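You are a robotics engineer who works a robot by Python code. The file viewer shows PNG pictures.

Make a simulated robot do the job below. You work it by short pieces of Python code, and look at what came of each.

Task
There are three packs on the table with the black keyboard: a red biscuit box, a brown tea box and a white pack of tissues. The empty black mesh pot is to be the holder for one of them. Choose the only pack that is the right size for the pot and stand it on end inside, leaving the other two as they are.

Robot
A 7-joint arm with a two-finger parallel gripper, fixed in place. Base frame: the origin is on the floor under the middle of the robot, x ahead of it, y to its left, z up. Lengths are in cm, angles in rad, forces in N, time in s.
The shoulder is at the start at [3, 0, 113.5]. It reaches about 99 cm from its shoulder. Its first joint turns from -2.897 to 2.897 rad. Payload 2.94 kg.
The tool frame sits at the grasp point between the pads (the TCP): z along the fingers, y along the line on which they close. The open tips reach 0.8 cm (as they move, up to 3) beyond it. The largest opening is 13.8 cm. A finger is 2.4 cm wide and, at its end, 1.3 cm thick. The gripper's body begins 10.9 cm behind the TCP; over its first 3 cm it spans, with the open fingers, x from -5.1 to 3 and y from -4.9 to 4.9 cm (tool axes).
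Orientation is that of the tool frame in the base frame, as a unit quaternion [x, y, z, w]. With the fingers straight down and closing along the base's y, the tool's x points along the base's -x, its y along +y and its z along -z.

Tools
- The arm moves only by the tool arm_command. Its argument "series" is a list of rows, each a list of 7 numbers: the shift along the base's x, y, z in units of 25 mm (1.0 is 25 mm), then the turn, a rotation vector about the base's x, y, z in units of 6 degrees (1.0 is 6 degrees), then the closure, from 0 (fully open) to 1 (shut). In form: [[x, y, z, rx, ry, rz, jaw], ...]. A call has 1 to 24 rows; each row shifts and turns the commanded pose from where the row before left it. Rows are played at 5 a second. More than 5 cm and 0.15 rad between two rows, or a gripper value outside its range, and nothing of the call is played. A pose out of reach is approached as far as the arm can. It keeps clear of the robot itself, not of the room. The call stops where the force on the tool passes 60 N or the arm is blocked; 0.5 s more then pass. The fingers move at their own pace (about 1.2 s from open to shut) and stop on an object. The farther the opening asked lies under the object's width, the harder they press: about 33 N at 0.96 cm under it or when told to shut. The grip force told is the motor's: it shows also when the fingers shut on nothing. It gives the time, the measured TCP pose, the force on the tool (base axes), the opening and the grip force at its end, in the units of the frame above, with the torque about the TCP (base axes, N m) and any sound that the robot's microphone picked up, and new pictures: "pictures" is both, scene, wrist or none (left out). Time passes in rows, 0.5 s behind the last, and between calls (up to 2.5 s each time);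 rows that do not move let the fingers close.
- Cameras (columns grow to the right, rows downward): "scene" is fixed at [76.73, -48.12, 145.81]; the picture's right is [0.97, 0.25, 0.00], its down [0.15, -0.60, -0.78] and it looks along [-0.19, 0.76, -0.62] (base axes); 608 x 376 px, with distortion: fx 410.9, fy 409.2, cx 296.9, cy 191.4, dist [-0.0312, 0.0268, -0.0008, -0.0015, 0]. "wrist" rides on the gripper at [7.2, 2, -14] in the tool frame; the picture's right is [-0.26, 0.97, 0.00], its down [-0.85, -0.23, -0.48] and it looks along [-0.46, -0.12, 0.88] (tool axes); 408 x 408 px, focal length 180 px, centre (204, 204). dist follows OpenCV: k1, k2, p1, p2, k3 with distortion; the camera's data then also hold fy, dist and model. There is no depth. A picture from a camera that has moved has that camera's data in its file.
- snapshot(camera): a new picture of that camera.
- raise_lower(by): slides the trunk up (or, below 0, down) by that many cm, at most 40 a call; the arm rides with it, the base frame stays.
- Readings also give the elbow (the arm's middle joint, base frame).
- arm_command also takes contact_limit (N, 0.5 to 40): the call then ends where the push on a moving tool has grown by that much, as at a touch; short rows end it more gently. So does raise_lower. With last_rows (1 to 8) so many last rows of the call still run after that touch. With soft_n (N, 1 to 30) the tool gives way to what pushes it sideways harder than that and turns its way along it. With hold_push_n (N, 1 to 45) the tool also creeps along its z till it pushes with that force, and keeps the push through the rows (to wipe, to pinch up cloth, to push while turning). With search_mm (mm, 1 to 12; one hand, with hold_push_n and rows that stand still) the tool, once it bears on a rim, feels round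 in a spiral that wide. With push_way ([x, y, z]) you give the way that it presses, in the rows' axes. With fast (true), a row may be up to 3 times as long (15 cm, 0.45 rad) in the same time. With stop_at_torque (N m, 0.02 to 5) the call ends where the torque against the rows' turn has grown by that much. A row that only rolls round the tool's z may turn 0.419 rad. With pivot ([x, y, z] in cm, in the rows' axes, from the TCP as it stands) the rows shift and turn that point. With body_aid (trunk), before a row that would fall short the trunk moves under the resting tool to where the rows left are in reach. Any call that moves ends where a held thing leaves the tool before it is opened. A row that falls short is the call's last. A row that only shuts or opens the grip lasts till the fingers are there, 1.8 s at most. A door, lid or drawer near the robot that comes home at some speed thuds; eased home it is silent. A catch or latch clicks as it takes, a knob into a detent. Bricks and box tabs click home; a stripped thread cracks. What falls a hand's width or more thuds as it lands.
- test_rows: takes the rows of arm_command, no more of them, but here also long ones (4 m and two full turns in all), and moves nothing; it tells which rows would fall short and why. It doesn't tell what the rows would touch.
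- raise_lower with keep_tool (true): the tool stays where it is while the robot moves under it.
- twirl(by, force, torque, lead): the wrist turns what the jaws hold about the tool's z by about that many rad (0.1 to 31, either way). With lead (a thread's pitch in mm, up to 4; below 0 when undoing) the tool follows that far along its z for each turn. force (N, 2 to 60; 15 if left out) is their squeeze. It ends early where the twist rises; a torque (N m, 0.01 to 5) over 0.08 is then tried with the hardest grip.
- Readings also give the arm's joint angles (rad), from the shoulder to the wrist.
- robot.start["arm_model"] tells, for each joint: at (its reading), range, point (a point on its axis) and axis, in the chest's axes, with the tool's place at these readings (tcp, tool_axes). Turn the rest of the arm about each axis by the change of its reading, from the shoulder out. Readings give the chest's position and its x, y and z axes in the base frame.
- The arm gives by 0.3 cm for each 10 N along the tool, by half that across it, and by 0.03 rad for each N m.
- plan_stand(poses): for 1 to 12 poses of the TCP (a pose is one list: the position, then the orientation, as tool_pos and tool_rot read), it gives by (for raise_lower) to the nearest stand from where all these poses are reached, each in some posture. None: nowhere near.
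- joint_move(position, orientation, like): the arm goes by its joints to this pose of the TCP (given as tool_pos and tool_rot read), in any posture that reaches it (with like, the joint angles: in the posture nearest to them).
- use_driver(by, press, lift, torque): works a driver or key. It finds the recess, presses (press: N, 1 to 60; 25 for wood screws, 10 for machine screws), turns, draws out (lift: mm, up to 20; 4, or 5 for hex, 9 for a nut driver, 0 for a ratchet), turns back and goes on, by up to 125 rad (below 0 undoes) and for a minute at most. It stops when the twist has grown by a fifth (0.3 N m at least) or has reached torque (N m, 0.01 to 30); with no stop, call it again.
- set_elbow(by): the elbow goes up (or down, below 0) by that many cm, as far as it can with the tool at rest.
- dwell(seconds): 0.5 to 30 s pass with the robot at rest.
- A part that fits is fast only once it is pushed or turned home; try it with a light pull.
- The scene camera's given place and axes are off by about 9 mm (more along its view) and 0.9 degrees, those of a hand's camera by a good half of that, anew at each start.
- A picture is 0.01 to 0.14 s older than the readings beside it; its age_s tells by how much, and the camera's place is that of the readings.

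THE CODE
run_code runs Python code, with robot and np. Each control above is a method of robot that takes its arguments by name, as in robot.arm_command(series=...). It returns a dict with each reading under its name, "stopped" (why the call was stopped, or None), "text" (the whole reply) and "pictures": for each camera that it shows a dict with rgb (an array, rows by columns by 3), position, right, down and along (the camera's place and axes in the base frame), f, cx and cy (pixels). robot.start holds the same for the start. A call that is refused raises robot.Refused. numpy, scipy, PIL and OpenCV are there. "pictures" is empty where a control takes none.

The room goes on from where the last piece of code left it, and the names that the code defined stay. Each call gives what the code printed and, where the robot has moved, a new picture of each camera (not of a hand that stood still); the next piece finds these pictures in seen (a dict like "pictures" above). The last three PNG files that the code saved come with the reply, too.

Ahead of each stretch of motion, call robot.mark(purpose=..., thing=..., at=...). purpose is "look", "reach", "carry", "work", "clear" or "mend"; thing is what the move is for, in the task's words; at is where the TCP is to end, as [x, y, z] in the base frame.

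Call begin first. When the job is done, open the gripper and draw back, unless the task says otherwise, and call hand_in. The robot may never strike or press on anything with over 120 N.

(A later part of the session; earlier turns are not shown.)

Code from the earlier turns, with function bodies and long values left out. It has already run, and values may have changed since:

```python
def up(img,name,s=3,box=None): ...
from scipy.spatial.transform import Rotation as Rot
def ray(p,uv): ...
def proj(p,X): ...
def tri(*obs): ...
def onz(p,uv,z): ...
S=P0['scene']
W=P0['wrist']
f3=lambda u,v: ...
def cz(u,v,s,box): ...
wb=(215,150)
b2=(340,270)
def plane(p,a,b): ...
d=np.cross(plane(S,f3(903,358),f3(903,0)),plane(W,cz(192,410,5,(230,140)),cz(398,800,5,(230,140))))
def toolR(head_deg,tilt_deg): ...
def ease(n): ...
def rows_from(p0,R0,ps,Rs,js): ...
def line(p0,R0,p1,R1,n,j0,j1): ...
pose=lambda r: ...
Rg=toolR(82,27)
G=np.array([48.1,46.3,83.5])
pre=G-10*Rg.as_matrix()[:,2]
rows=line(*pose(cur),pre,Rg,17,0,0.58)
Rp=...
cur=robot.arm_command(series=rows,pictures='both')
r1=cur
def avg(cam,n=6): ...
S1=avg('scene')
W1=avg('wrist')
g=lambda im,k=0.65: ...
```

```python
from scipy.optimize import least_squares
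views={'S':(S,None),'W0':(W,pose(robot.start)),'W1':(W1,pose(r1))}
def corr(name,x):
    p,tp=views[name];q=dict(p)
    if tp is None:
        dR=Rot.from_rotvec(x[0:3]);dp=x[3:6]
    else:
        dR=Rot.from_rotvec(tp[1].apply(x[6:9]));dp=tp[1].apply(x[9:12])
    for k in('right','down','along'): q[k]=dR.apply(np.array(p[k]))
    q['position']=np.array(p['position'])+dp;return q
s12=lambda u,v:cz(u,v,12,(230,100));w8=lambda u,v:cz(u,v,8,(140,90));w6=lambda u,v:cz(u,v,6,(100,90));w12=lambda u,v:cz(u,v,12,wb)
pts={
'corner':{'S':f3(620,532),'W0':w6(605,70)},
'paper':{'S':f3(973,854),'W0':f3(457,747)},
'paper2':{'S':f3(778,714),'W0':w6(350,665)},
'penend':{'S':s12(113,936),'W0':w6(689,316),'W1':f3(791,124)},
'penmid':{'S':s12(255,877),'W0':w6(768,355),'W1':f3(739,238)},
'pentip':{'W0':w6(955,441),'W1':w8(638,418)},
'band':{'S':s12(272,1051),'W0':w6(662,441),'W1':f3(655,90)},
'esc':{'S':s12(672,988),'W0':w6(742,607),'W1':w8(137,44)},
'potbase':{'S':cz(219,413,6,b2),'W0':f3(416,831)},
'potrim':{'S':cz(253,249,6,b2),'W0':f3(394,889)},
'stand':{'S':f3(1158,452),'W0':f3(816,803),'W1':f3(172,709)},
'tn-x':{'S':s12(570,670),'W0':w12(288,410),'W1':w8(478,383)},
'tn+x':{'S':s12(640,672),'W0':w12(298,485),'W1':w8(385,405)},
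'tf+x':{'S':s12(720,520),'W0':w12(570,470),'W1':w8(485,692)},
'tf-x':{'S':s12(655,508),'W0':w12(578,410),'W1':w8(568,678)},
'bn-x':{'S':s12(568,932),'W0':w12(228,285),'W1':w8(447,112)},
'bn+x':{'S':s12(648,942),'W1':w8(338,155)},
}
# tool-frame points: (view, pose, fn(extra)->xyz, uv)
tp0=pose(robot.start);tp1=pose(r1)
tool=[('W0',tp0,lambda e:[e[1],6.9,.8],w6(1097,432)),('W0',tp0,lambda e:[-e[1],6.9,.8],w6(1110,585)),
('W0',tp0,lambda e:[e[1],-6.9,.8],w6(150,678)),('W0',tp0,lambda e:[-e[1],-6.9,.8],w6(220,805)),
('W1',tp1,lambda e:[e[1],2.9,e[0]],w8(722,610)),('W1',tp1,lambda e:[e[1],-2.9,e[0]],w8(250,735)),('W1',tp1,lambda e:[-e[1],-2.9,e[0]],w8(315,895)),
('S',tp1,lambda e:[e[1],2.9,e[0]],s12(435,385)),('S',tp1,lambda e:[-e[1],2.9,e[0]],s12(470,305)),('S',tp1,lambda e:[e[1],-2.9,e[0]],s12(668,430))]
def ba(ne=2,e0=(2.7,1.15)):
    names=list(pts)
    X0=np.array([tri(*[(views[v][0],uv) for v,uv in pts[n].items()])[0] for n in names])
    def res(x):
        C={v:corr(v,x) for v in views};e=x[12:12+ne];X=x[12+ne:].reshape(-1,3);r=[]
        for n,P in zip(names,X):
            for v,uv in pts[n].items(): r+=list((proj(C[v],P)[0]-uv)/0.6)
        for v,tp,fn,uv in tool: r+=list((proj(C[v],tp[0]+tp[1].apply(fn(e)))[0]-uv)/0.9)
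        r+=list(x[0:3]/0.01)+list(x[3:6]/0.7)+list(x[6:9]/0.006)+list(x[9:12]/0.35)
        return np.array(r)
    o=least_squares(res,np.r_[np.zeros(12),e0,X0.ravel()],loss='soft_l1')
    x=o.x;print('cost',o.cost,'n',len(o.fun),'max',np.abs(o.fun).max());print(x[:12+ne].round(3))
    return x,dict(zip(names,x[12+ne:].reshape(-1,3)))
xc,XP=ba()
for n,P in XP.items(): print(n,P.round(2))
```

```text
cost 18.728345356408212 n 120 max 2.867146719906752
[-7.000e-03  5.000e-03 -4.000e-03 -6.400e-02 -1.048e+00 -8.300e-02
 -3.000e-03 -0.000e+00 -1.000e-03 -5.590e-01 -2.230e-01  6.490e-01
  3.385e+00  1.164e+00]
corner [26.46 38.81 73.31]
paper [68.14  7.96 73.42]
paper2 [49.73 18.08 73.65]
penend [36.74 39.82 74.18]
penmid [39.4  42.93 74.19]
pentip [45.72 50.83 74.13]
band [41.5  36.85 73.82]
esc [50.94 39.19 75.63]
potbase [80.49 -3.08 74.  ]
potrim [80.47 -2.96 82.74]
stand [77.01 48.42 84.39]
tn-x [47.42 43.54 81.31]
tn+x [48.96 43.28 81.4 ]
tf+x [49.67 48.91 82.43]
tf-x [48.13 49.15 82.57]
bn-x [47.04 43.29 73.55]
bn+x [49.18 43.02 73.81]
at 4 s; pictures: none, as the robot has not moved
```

```python
tool=[('W0',tp0,lambda e:[e[1],6.9,e[0]],w6(1097,432)),('W0',tp0,lambda e:[-e[1],6.9,e[0]],w6(1110,585)),
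('W0',tp0,lambda e:[e[1],-6.9,e[0]],w6(150,678)),('W0',tp0,lambda e:[-e[1],-6.9,e[0]],w6(220,805)),
('W1',tp1,lambda e:[e[1],2.9,2.95],w8(722,610)),('W1',tp1,lambda e:[e[1],-2.9,2.95],w8(250,735)),('W1',tp1,lambda e:[-e[1],-2.9,2.95],w8(315,895)),
('S',tp1,lambda e:[e[1],2.9,2.95],s12(435,385)),('S',tp1,lambda e:[-e[1],2.9,2.95],s12(470,305)),('S',tp1,lambda e:[e[1],-2.9,2.95],s12(668,430))]
xc,XP=ba(2,(0.8,1.15))
for n,P in XP.items(): print(n,P.round(2), tp1[1].inv().apply(P-tp1[0]).round(2))
C=corr('W1',xc)
def ontool(p,tp,uv,axis,val):
    o,d=ray(p,uv);o=tp[1].inv().apply(o-tp[0]);d=tp[1].inv().apply(d);return (o+d*(val-o[axis])/d[axis]).round(2)
for n,uv,xv in [('tip in',(722,610),1.15),('tip out',(835,592),1.15),('j1 c',(915,682),1.3),('j1 out',(1003,672),1.3),('j2 c',(1068,862),1.4),('j2 out',(1195,860),1.4),('pad2 top',(880,895),1.15),('L tip',(250,735),1.15),('L tip out',(140,770),1.15)]:
    print(n,ontool(C,tp1,w8(*uv),0,xv))
```

```text
cost 17.79231828796356 n 120 max 2.922485600109421
[-4.000e-03  5.000e-03 -4.000e-03 -5.100e-02 -1.326e+00  7.700e-02
  1.000e-03  0.000e+00  1.000e-03 -5.840e-01 -1.530e-01  2.340e-01
  3.340e-01  1.158e+00]
corner [26.46 38.69 73.64] [13.88 20.54 14.07]
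paper [68.16  7.7  73.85] [ 35.93 -25.04   2.48]
paper2 [49.76 17.87 74.03] [29.17 -5.41  5.78]
penend [36.75 39.67 74.54] [11.32 10.5  14.33]
penmid [39.42 42.78 74.55] [ 8.24  8.28 15.88]
pentip [45.77 50.68 74.47] [ 0.52  3.09 19.89]
band [41.49 36.69 74.17] [13.53  5.38 13.61]
esc [50.95 39.01 76.  ] [ 9.48 -3.66 13.59]
potbase [80.49 -3.37 74.49] [ 43.87 -38.78  -2.32]
potrim [80.47 -3.26 83.21] [ 39.83 -38.73 -10.04]
stand [77.03 48.15 84.82] [ -5.85 -28.19  11.41]
tn-x [47.43 43.38 81.67] [ 3.48  0.45 10.29]
tn+x [48.98 43.13 81.75] [ 3.48 -1.12 10.2 ]
tf+x [49.7  48.75 82.79] [-2.05 -1.05 11.84]
tf-x [48.16 49.01 82.92] [-2.14  0.51 11.75]
bn-x [47.06 43.11 73.92] [ 7.28  0.76 17.05]
bn+x [49.2  42.83 74.2 ] [ 7.14 -1.4  16.81]
tip in [1.15 2.97 3.18]
tip out [1.15 4.25 2.77]
j1 c [ 1.3   4.33 -0.81]
j1 out [ 1.3   5.06 -1.09]
j2 c [ 1.4   4.41 -4.82]
j2 out [ 1.4   5.12 -5.17]
pad2 top [ 1.15  3.21 -4.25]
L tip [ 1.15 -3.    3.14]
L tip out [ 1.15 -4.41  2.91]
at 4 s; pictures: none, as the robot has not moved
```

```python
from scipy.ndimage import map_coordinates
CS=corr('S',xc);gray=S1['rgb'].mean(2)
def radial(C,gray,c,z,angs,rs):
    out=[]
    for a in angs:
        P=np.stack([c[0]+rs*np.cos(a),c[1]+rs*np.sin(a),np.full_like(rs,z)],1);uv=proj(C,P)
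        out.append(map_coordinates(gray,[uv[:,1],uv[:,0]],order=1))
    return np.array(out)
def circ(C,uvs,z):
    P=np.array([onz(C,uv,z)[:2] for uv in uvs]);o=least_squares(lambda q:np.linalg.norm(P-q[:2],axis=1)-q[2],[*P.mean(0),4]);return o.x.round(2),np.abs(o.fun).max().round(2)
rimS=[cz(*uv,6,b2) for uv in [(120,232),(145,172),(240,139),(330,175),(384,265),(360,325),(280,362),(190,340),(140,295)]]
c,e=circ(CS,rimS,83.3);print(c,e)
rs=np.arange(3.2,4.6,.1);print(rs.round(1));print(radial(CS,gray,c,83.3,np.radians([0,20,160,180]),rs).round())
u=np.array([np.cos(np.radians(82)),np.sin(np.radians(82)),0])
G=np.array([48.55,46.0,83.4])+0.2*u
rows=line(*pose(cur),G,Rg,10,0.58,0.68)
robot.mark(purpose='reach',thing='white pack of tissues',at=[float(v) for v in G])
cur=robot.arm_command(series=rows,pictures='both');print(G,cur['text'])
r2=cur;S2=cur['pictures']['scene'];W2=cur['pictures']['wrist']
up(g(S2['rgb']),'s.png',9,(230,80,330,195));up(g(W2['rgb']),'w.png',5,(110,90,310,290))
```

```text
[80.39 -3.24  3.91] 0.07
[3.2 3.3 3.4 3.5 3.6 3.7 3.8 3.9 4.  4.1 4.2 4.3 4.4 4.5]
[[148. 145. 142. 141. 151. 140.  98.  74.  56. 109. 157. 177. 186. 183.]
 [132. 138. 141. 136. 120.  94.  64.  50.  40.  82. 129. 167. 193. 189.]
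 [129. 129. 133. 143. 139. 118.  82.  57.  57.  83. 148. 190. 187. 183.]
 [132. 141. 142. 144. 153. 132.  78.  55.  50. 112. 183. 184. 182. 179.]]
[48.57783462 46.19805361 83.4       ] time: 6.3
tool_pos: [48.64, 46.32, 83.54]
tool_rot: [-0.638, 0.733, 0.154, 0.176]
ft_force: [-0.1, 0.5, 1.0]
wrist_torque: [0.0, 0.0, 0.01]
grip_width: 4.61
finger_force: 0.1
joint angles: [-0.37, 0.97, 0.426, 1.536, 0.023, 0.361, -0.887]
elbow: [31.92, 12.5, 131.12]
joints allow a turn about the tool's z of: [4.712, -2.967]
trunk travel left (down, up): [-35.5, 9.8]
chest position: [-0.09, 0.0, 113.54]
chest axes: [[1.0, 0.0, 0.0], [0.0, 1.0, 0.0], [0.0, 0.0, 1.0]]
at 6 s; pictures: scene, wrist, s.png, w.png
```

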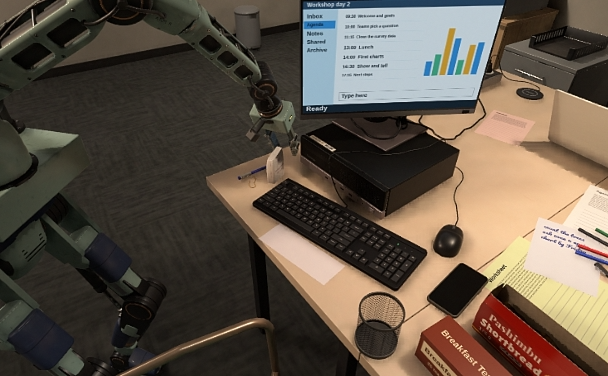

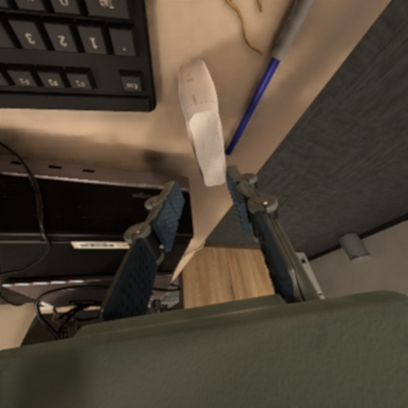

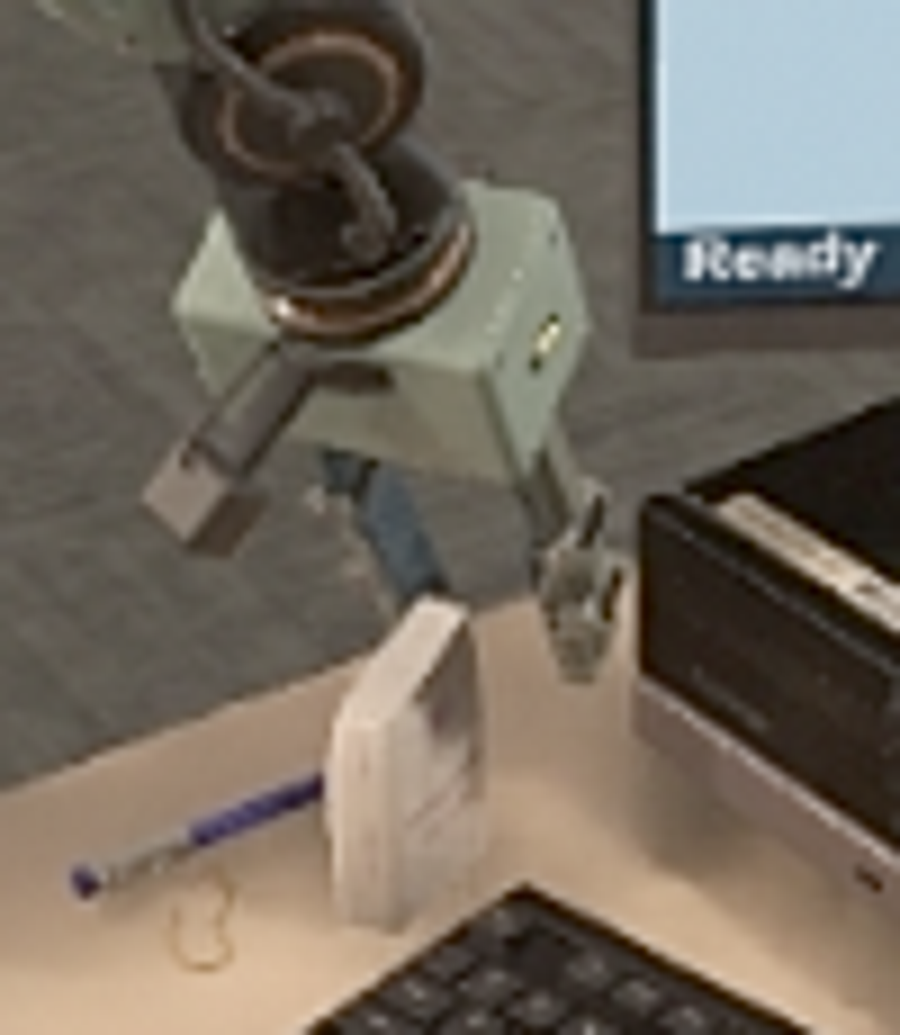

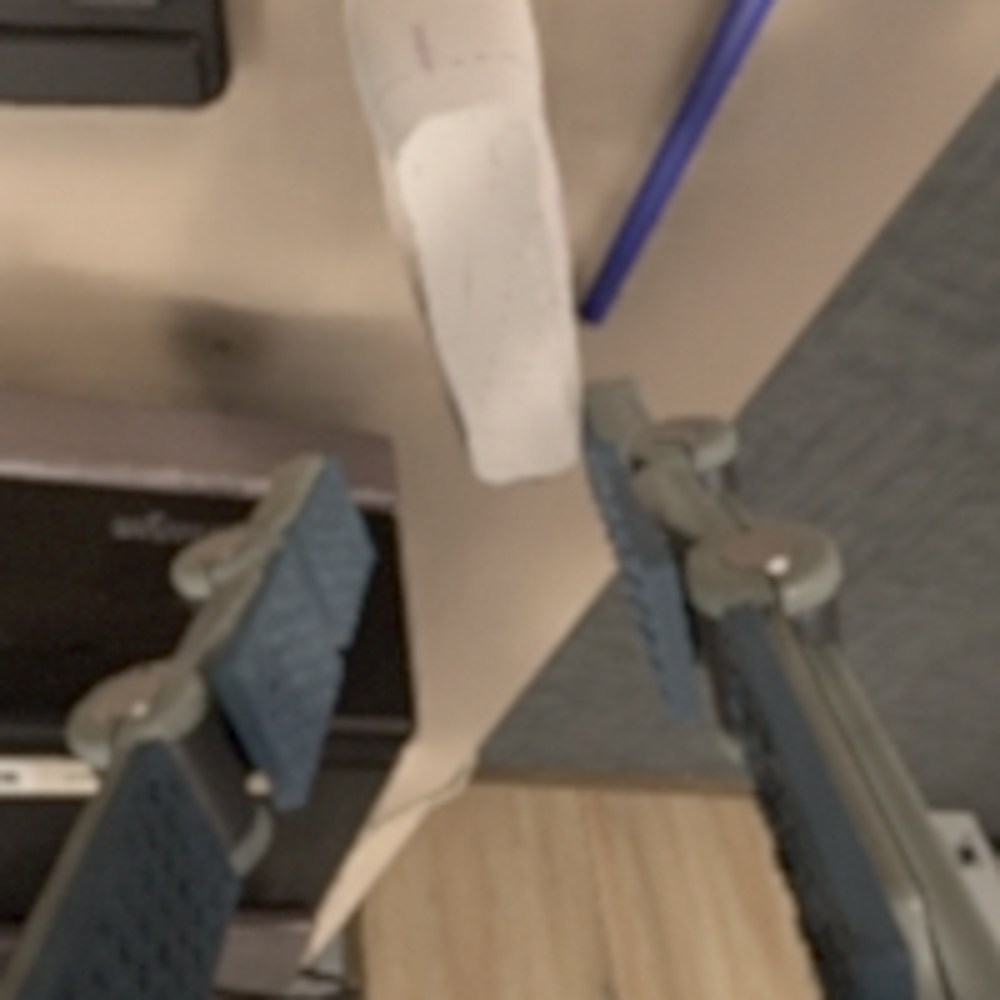

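```python
S2b=avg('scene');W2b=avg('wrist')
a=np.concatenate([g(q['rgb'])[120:200,245:315] for q in (S1,S2,S2b)],1);up(a,'s.png',8)
a=np.concatenate([g(q['rgb'])[30:260,120:300] for q in (W2,W2b)],1);up(a,'w.png',5)
views['W2']=(W2b,pose(r2));C2=corr('W2',xc)
for n in XP:
    print(n,((proj(C2,XP[n])[0]-[120,30]+.5)*5+[900,0]).round())
```

```text
corner [2841. -882.]
paper [7601. 4987.]
paper2 [10441. 16986.]
penend [1864. -192.]
penmid [1681.  155.]
pentip [1446.  619.]
band [1479. -312.]
esc [970. 276.]
potbase [5334. 2777.]
potrim [4025. 1781.]
stand [ 320. 1271.]
tn-x [1314.  620.]
tn+x [1216.  648.]
tf+x [1316.  893.]
tf-x [1394.  881.]
bn-x [1281.  351.]
bn+x [1180.  391.]
at 6 s; pictures: s.png, w.png
```

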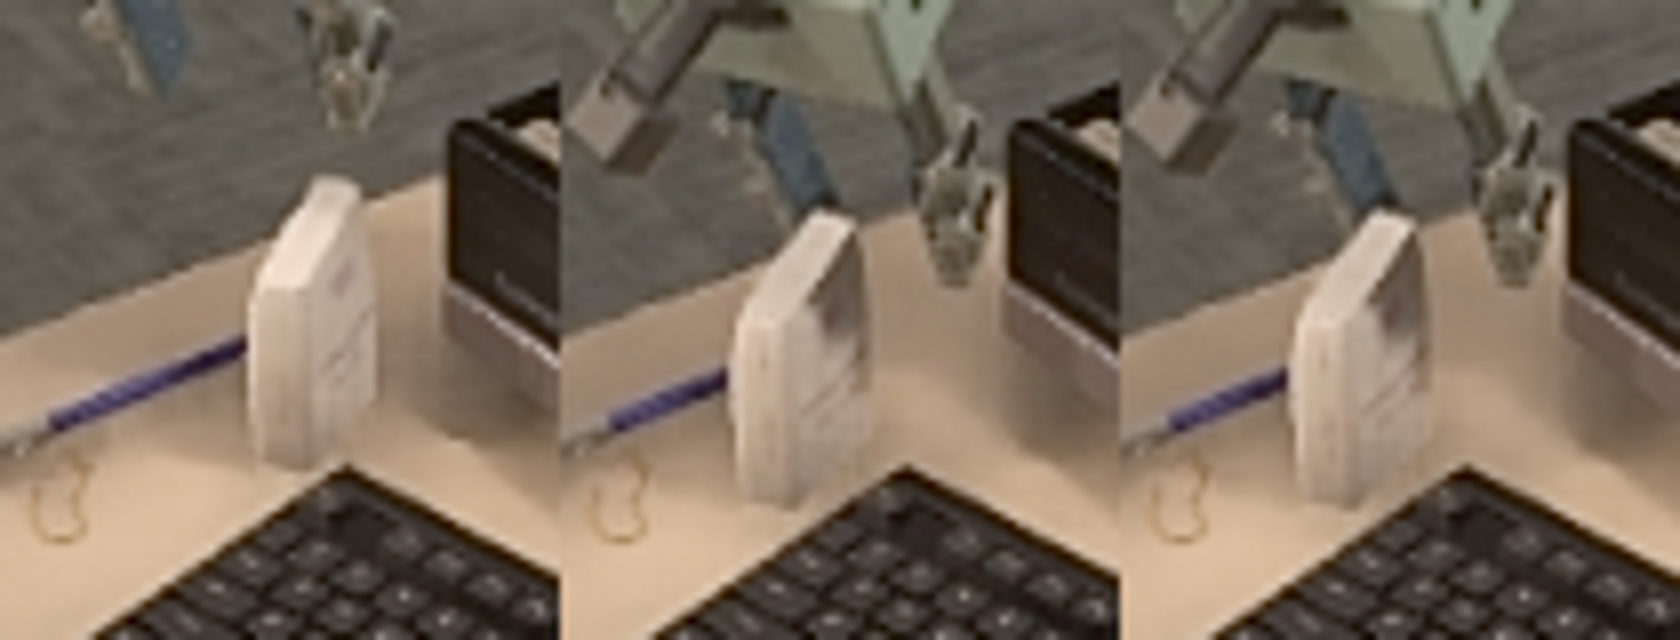

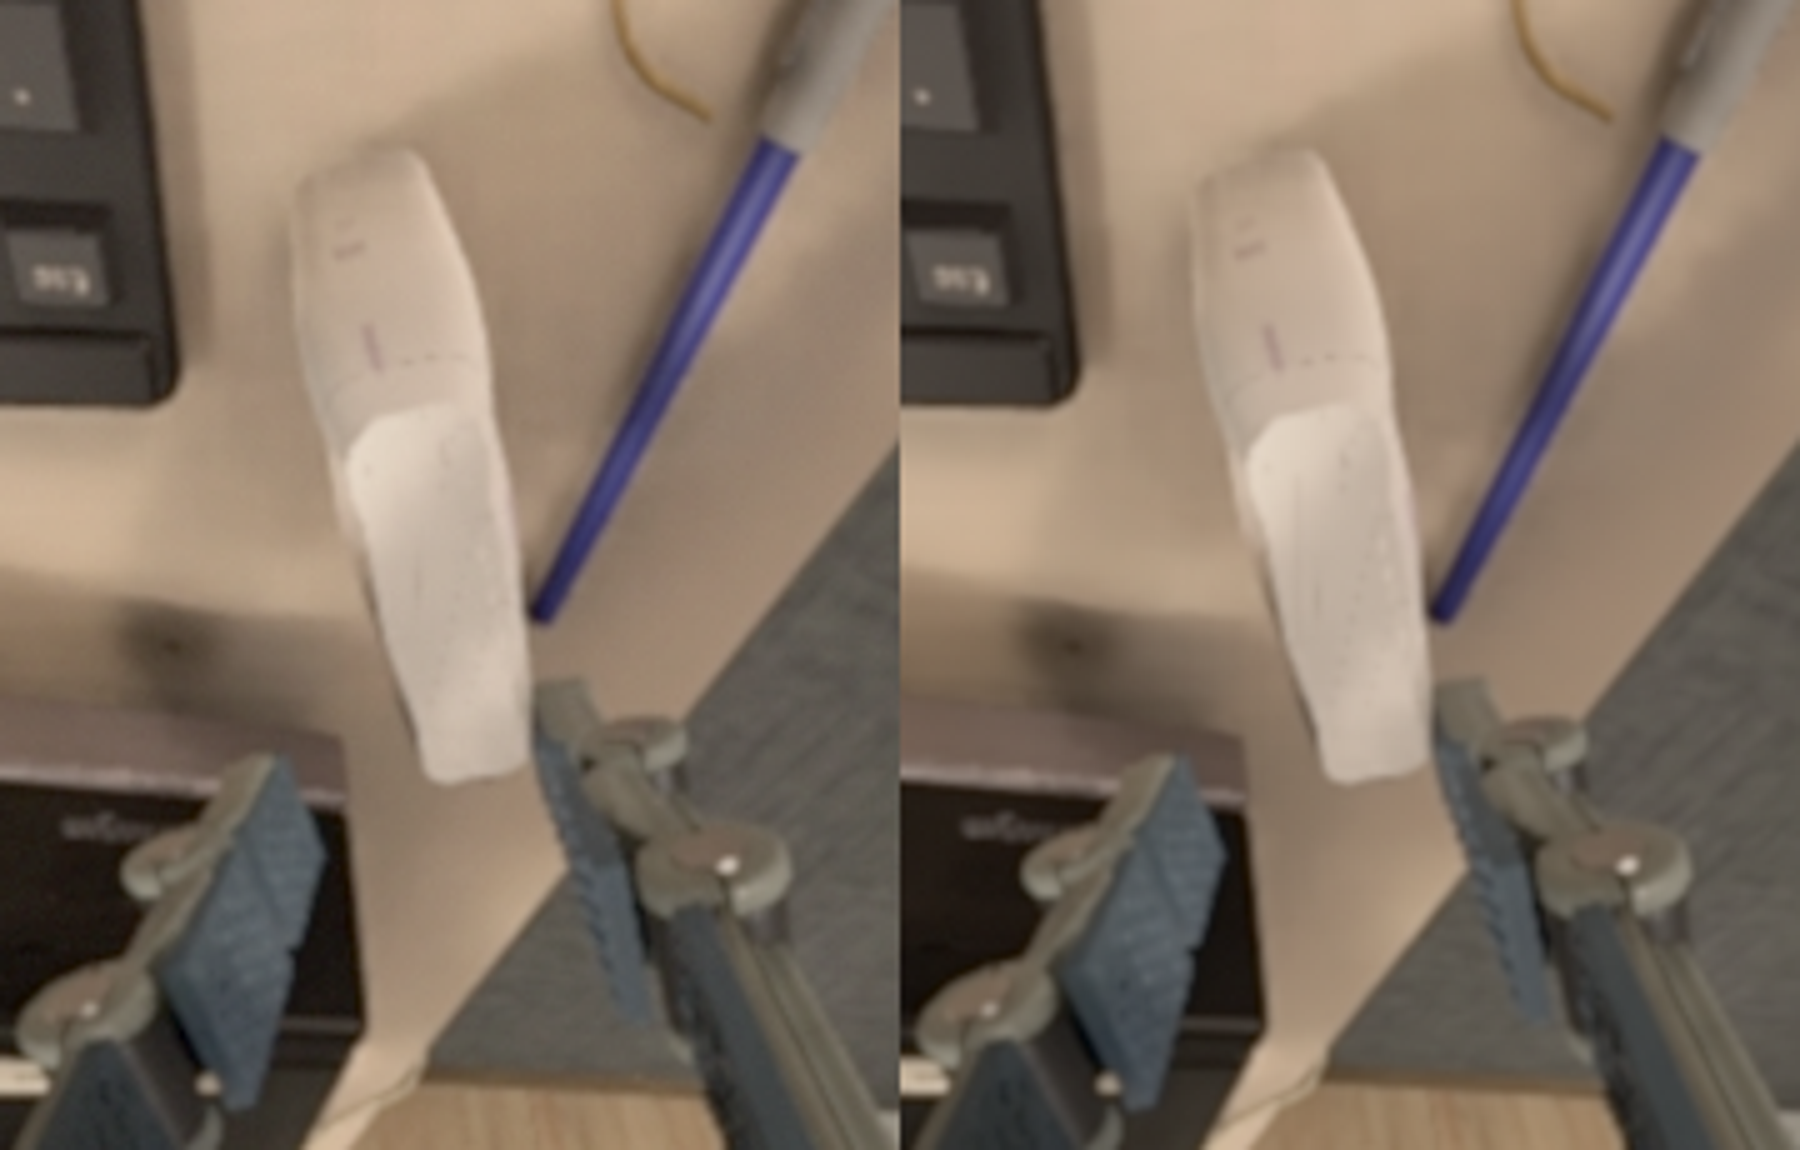

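```python
s8=lambda u,v:cz(u-1120,v,8,(245,120));w5=lambda u,v:cz(u-900,v,5,(120,30))
pts['penmid']['W2']=w5(1682,147);pts['pentip']['W2']=w5(1443,622);pts['esc']['W2']=w5(962,277)
pts['2tn']={'S':s8(1324,320),'W2':w5(1310,413)}
pts['2tf']={'S':s8(1396,213),'W2':w5(1375,778)}
pts['2bn']={'S':s8(1327,503),'W2':w5(1256,160)}
pts['2bn-x']={'S':s8(1302,497),'W2':w5(1315,150)}
pts['2bn+x']={'S':s8(1353,506),'W2':w5(1197,185)}
pts['2mark']={'S':s8(1326,360),'W2':w5(1273,345)}
tp2=pose(r2)
tool+=[('W2',tp2,lambda e:[e[1],2.3,2.97],w5(1432,686)),('W2',tp2,lambda e:[e[1],-2.3,2.97],w5(1186,756)),('W2',tp2,lambda e:[-e[1],-2.3,2.97],w5(1227,855))]
xc,XP=ba(2,(0.8,1.15))
for n,P in XP.items(): print(n,P.round(2), tp2[1].inv().apply(P-tp2[0]).round(2))
C2=corr('W2',xc)
for uv in [(1248,465),(1385,425),(1325,778),(1425,765),(1290,620),(1402,560)]: print(onz(C2,w5(*uv),82.4))
```

```text
cost 24.067788963847484 n 156 max 3.0483413126329615
[-4.000e-03  5.000e-03 -4.000e-03 -1.840e-01 -1.059e+00 -6.900e-02
  2.000e-03 -1.000e-03  1.000e-03 -5.800e-01 -1.220e-01  3.230e-01
  4.090e-01  1.164e+00]
corner [26.52 38.67 73.69] [13.95 20.85  3.96]
paper [68.11  7.76 73.96] [ 35.97 -24.6   -7.65]
paper2 [49.77 17.91 74.11] [29.21 -5.04 -4.34]
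penend [36.79 39.69 74.59] [11.38 10.82  4.25]
penmid [39.43 42.69 74.65] [8.39 8.61 5.71]
pentip [45.82 50.64 74.58] [0.62 3.38 9.76]
band [41.5  36.73 74.19] [13.59  5.74  3.56]
esc [50.97 38.98 76.12] [ 9.56 -3.33  3.44]
potbase [80.39 -3.28 74.63] [ 43.89 -38.29 -12.47]
potrim [80.37 -3.18 83.31] [ 39.85 -38.24 -20.16]
stand [76.94 48.14 84.84] [ -5.68 -27.78   1.41]
tn-x [47.42 43.38 81.69] [3.59 0.8  0.24]
tn+x [48.96 43.11 81.79] [ 3.59 -0.76  0.14]
tf+x [49.68 48.73 82.81] [-1.92 -0.7   1.8 ]
tf-x [48.15 48.98 82.94] [-2.01  0.85  1.7 ]
bn-x [47.06 43.11 73.99] [7.38 1.12 6.96]
bn+x [49.19 42.85 74.22] [ 7.23 -1.03  6.76]
2tn [46.22 40.27 81.95] [ 6.36  1.56 -1.46]
2tf [47.4  45.57 83.2 ] [ 0.97  1.13 -0.12]
2bn [46.17 40.04 74.21] [10.09  1.58  5.33]
2bn-x [45.2  40.35 74.09] [9.99 2.58 5.51]
2bn+x [47.21 39.91 74.37] [10.    0.52  5.18]
2mark [46.45 39.99 80.57] [ 7.2   1.29 -0.34]
[47.1  40.29 82.4 ]
[45.42 40.54 82.4 ]
[48.36 46.05 82.4 ]
[46.69 46.6  82.4 ]
[47.56 42.65 82.4 ]
[45.8  42.42 82.4 ]
at 6 s; pictures: none, as the robot has not moved
```

```python
Rg=toolR(78,27);u=np.array([np.cos(np.radians(78)),np.sin(np.radians(78)),0]);v=np.array([-u[1],u[0],0])
G=np.array([46.8,42.95,83.45])+0.1*u
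p0,R0=pose(cur);D=G-p0;n=7;s=ease(n);sl=np.r_[ease(4),1,1,1]
ps=[p0+v*(D@v)*b+(D-v*(D@v))*a for a,b in zip(s,sl)]
rv=(Rg*R0.inv()).as_rotvec()
rows=rows_from(p0,R0,ps,[Rot.from_rotvec(rv*k)*R0 for k in s],[0.68]*n)
robot.mark(purpose='reach',thing='white pack of tissues',at=[float(q) for q in G])
cur=robot.arm_command(series=rows,pictures='both');print(G,cur['text'])
r3=cur;S3=cur['pictures']['scene'];W3=cur['pictures']['wrist']
up(g(S3['rgb']),'s.png',9,(230,80,330,195));up(g(W3['rgb']),'w.png',5,(110,70,310,270))
```

```text
[46.82079117 43.04781476 83.45      ] time: 8.2
tool_pos: [46.67, 43.01, 83.34]
tool_rot: [-0.611, 0.757, 0.145, 0.183]
ft_force: [-0.6, 1.1, -0.7]
wrist_torque: [0.02, -0.02, -0.04]
grip_width: 4.61
finger_force: 0.0
joint angles: [-0.34, 0.892, 0.415, 1.716, 0.045, 0.234, -0.846]
elbow: [30.69, 11.26, 133.79]
joints allow a turn about the tool's z of: [4.712, -3.142]
trunk travel left (down, up): [-35.5, 9.8]
chest position: [-0.09, 0.0, 113.54]
chest axes: [[1.0, 0.0, 0.0], [0.0, 1.0, -0.0001], [0.0, 0.0001, 1.0]]
at 8 s; pictures: scene, wrist, s.png, w.png
```

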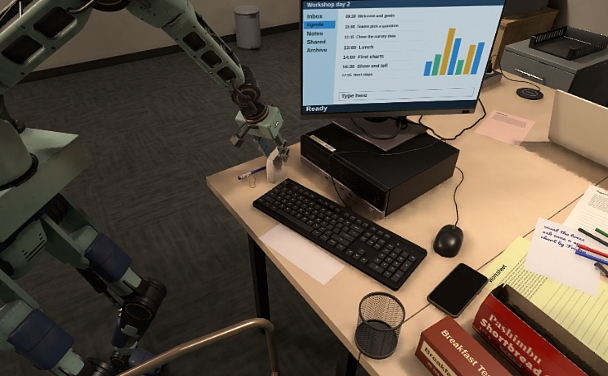

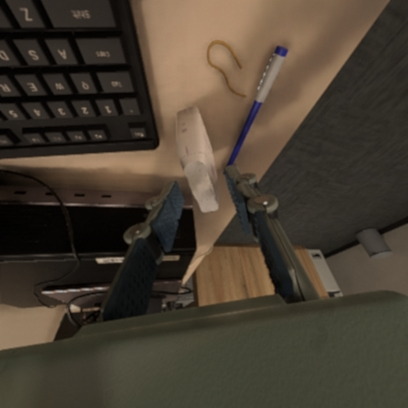

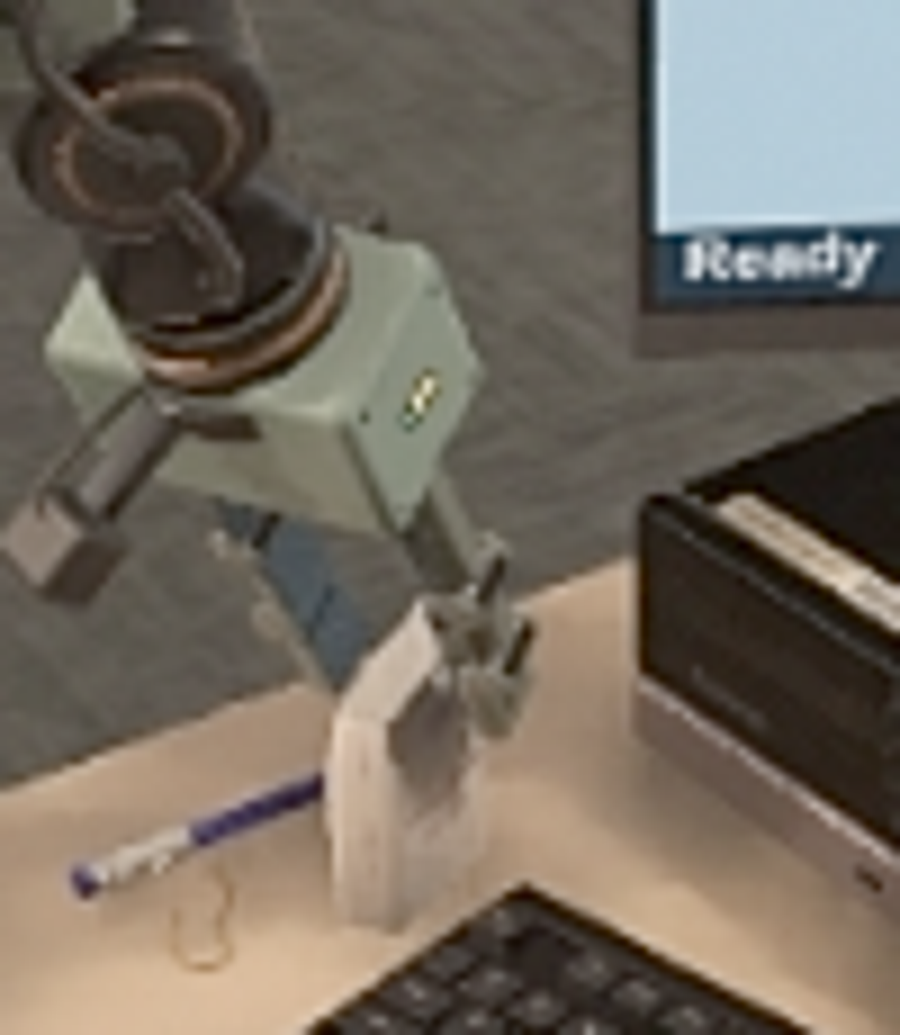

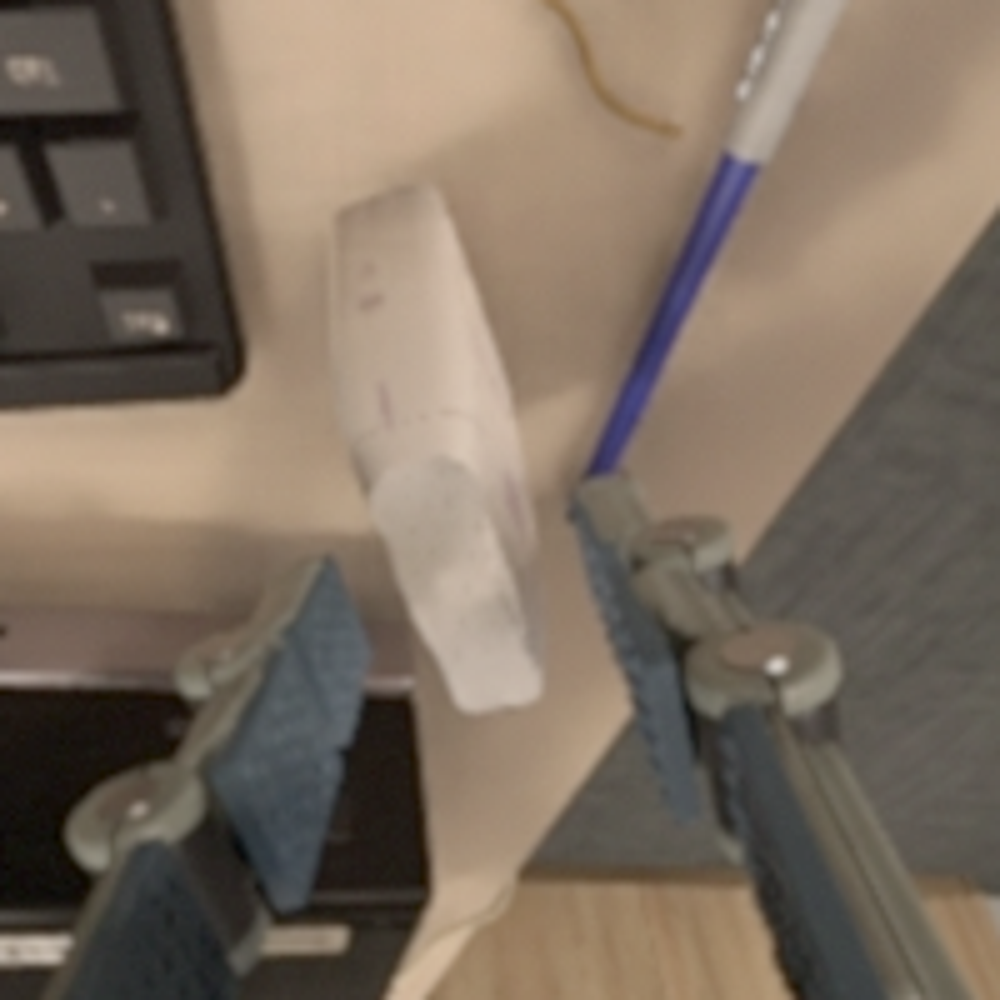

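```python
J=1-1.6/13.8
robot.mark(purpose='reach',thing='white pack of tissues',at=[float(q) for q in G])
cur=robot.arm_command(series=[[0,0,0,0,0,0,j] for j in (0.76,0.83,J,J)],pictures='both');print(cur['text'])
r4=cur;S4=avg('scene');W4=avg('wrist')
up(g(S4['rgb']),'s.png',9,(230,80,330,195));up(g(W4['rgb']),'w.png',5,(110,70,310,270))
```

```text
time: 9.7
tool_pos: [46.68, 43.0, 83.34]
tool_rot: [-0.611, 0.757, 0.144, 0.184]
ft_force: [0.6, -0.1, -0.5]
mean force: [0.06, -0.05, 0.2]
wrist_torque: [-0.01, 0.0, -0.01]
grip_width: 2.25
finger_force: 17.8
joint angles: [-0.337, 0.894, 0.417, 1.714, 0.044, 0.236, -0.848]
elbow: [30.78, 11.1, 133.7]
joints allow a turn about the tool's z of: [4.712, -3.142]
trunk travel left (down, up): [-35.5, 9.8]
chest position: [-0.09, 0.0, 113.54]
chest axes: [[1.0, 0.0, 0.0], [0.0, 1.0, 0.0], [0.0, 0.0, 1.0]]
at 10 s; pictures: scene, wrist, s.png, w.png
```

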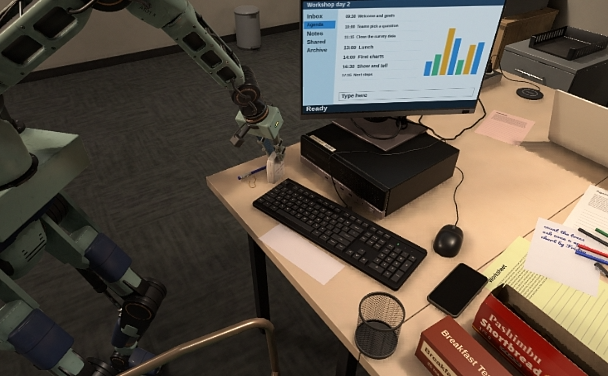

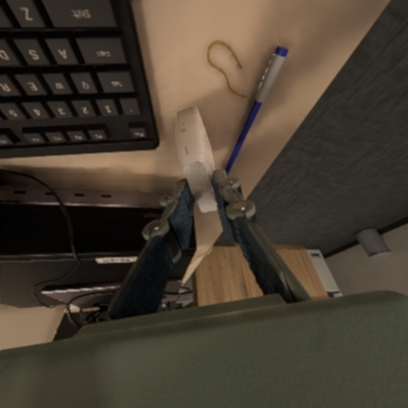

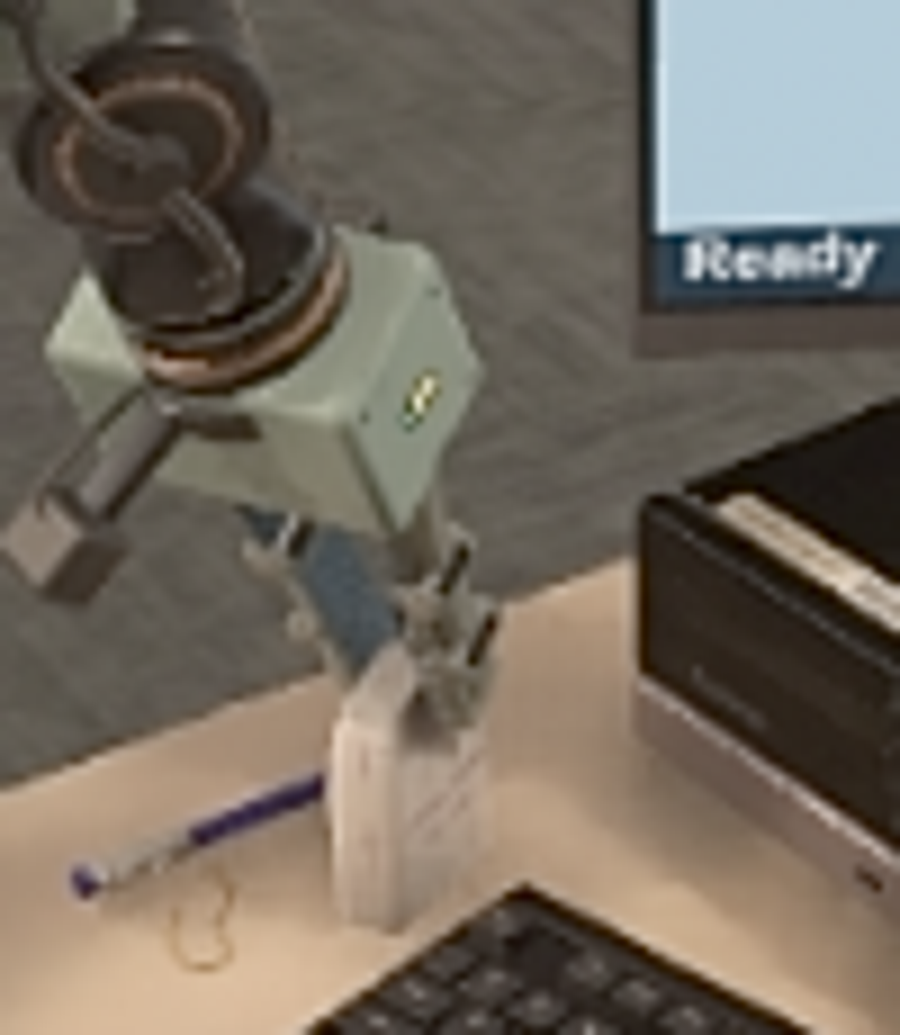

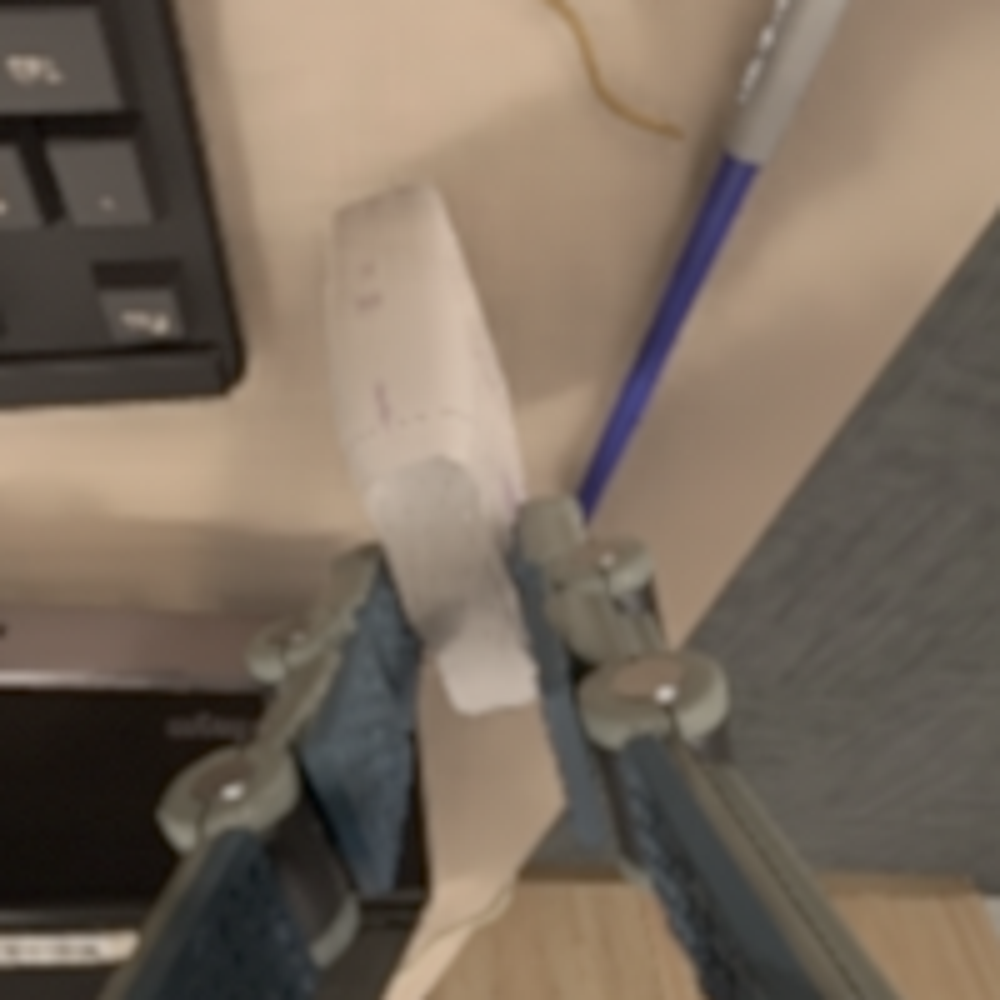

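```python
p0,R0=pose(cur);H=np.array([80.4,-3.2,95.8])
n=24;s=ease(n)
B=[p0,p0+[-0.3,-1.0,13],np.array([52,28,99.]),np.array([74,4,99.]),H]
from math import comb
bez=lambda B,t:sum(comb(len(B)-1,i)*t**i*(1-t)**(len(B)-1-i)*B[i] for i in range(len(B)))
ps=[bez(B,t) for t in s]
fr=[np.linalg.norm((q-p0)[:2])/np.linalg.norm((H-p0)[:2]) for q in ps]
rows=rows_from(p0,R0,ps,[Rot.from_rotvec([0,0,np.radians(-73)*k])*R0 for k in fr],[J]*n)
A=np.array(rows);print(np.linalg.norm(A[:,:3],axis=1).max()*2.5,np.abs(A[:,5]).max()*np.radians(6))
t=robot.test_rows(series=rows)['text'];print(t)
t2=robot.test_rows(series=[[*map(float,A[i:i+2,:6].sum(0)),J] for i in range(0,24,2)]+[[0,0,-5,0,0,0,J]])['text'];print(t2)
if 'every row' in t and 'every row' in t2:
    robot.mark(purpose='carry',thing='white pack of tissues',at=[float(q) for q in H])
    cur=robot.arm_command(series=rows,pictures='both');print(cur['text'])
    r5=cur;S5=avg('scene');W5=avg('wrist')
    up(g(S5['rgb']),'s.png',6,(310,180,470,376));up(g(W5['rgb']),'w.png',6,(110,40,310,240))
```

```text
4.981944236101478 0.11028514155435089
every row is in reach
every row is in reach
time: 15.0
tool_pos: [80.4, -3.25, 95.82]
tool_rot: [-0.044, 0.971, 0.01, 0.236]
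ft_force: [0.7, -0.6, -0.9]
wrist_torque: [0.0, 0.03, -0.05]
grip_width: 2.25
finger_force: 18.3
joint angles: [0.03, 0.974, -0.075, 1.012, 0.201, 0.695, -0.272]
elbow: [34.63, -1.02, 131.16]
joints allow a turn about the tool's z of: [3.665, -3.142]
trunk travel left (down, up): [-35.5, 9.8]
chest position: [-0.09, 0.0, 113.58]
chest axes: [[1.0, 0.0, 0.0], [0.0, 1.0, 0.0], [0.0, 0.0, 1.0]]
at 15 s; pictures: scene, wrist, s.png, w.png
```

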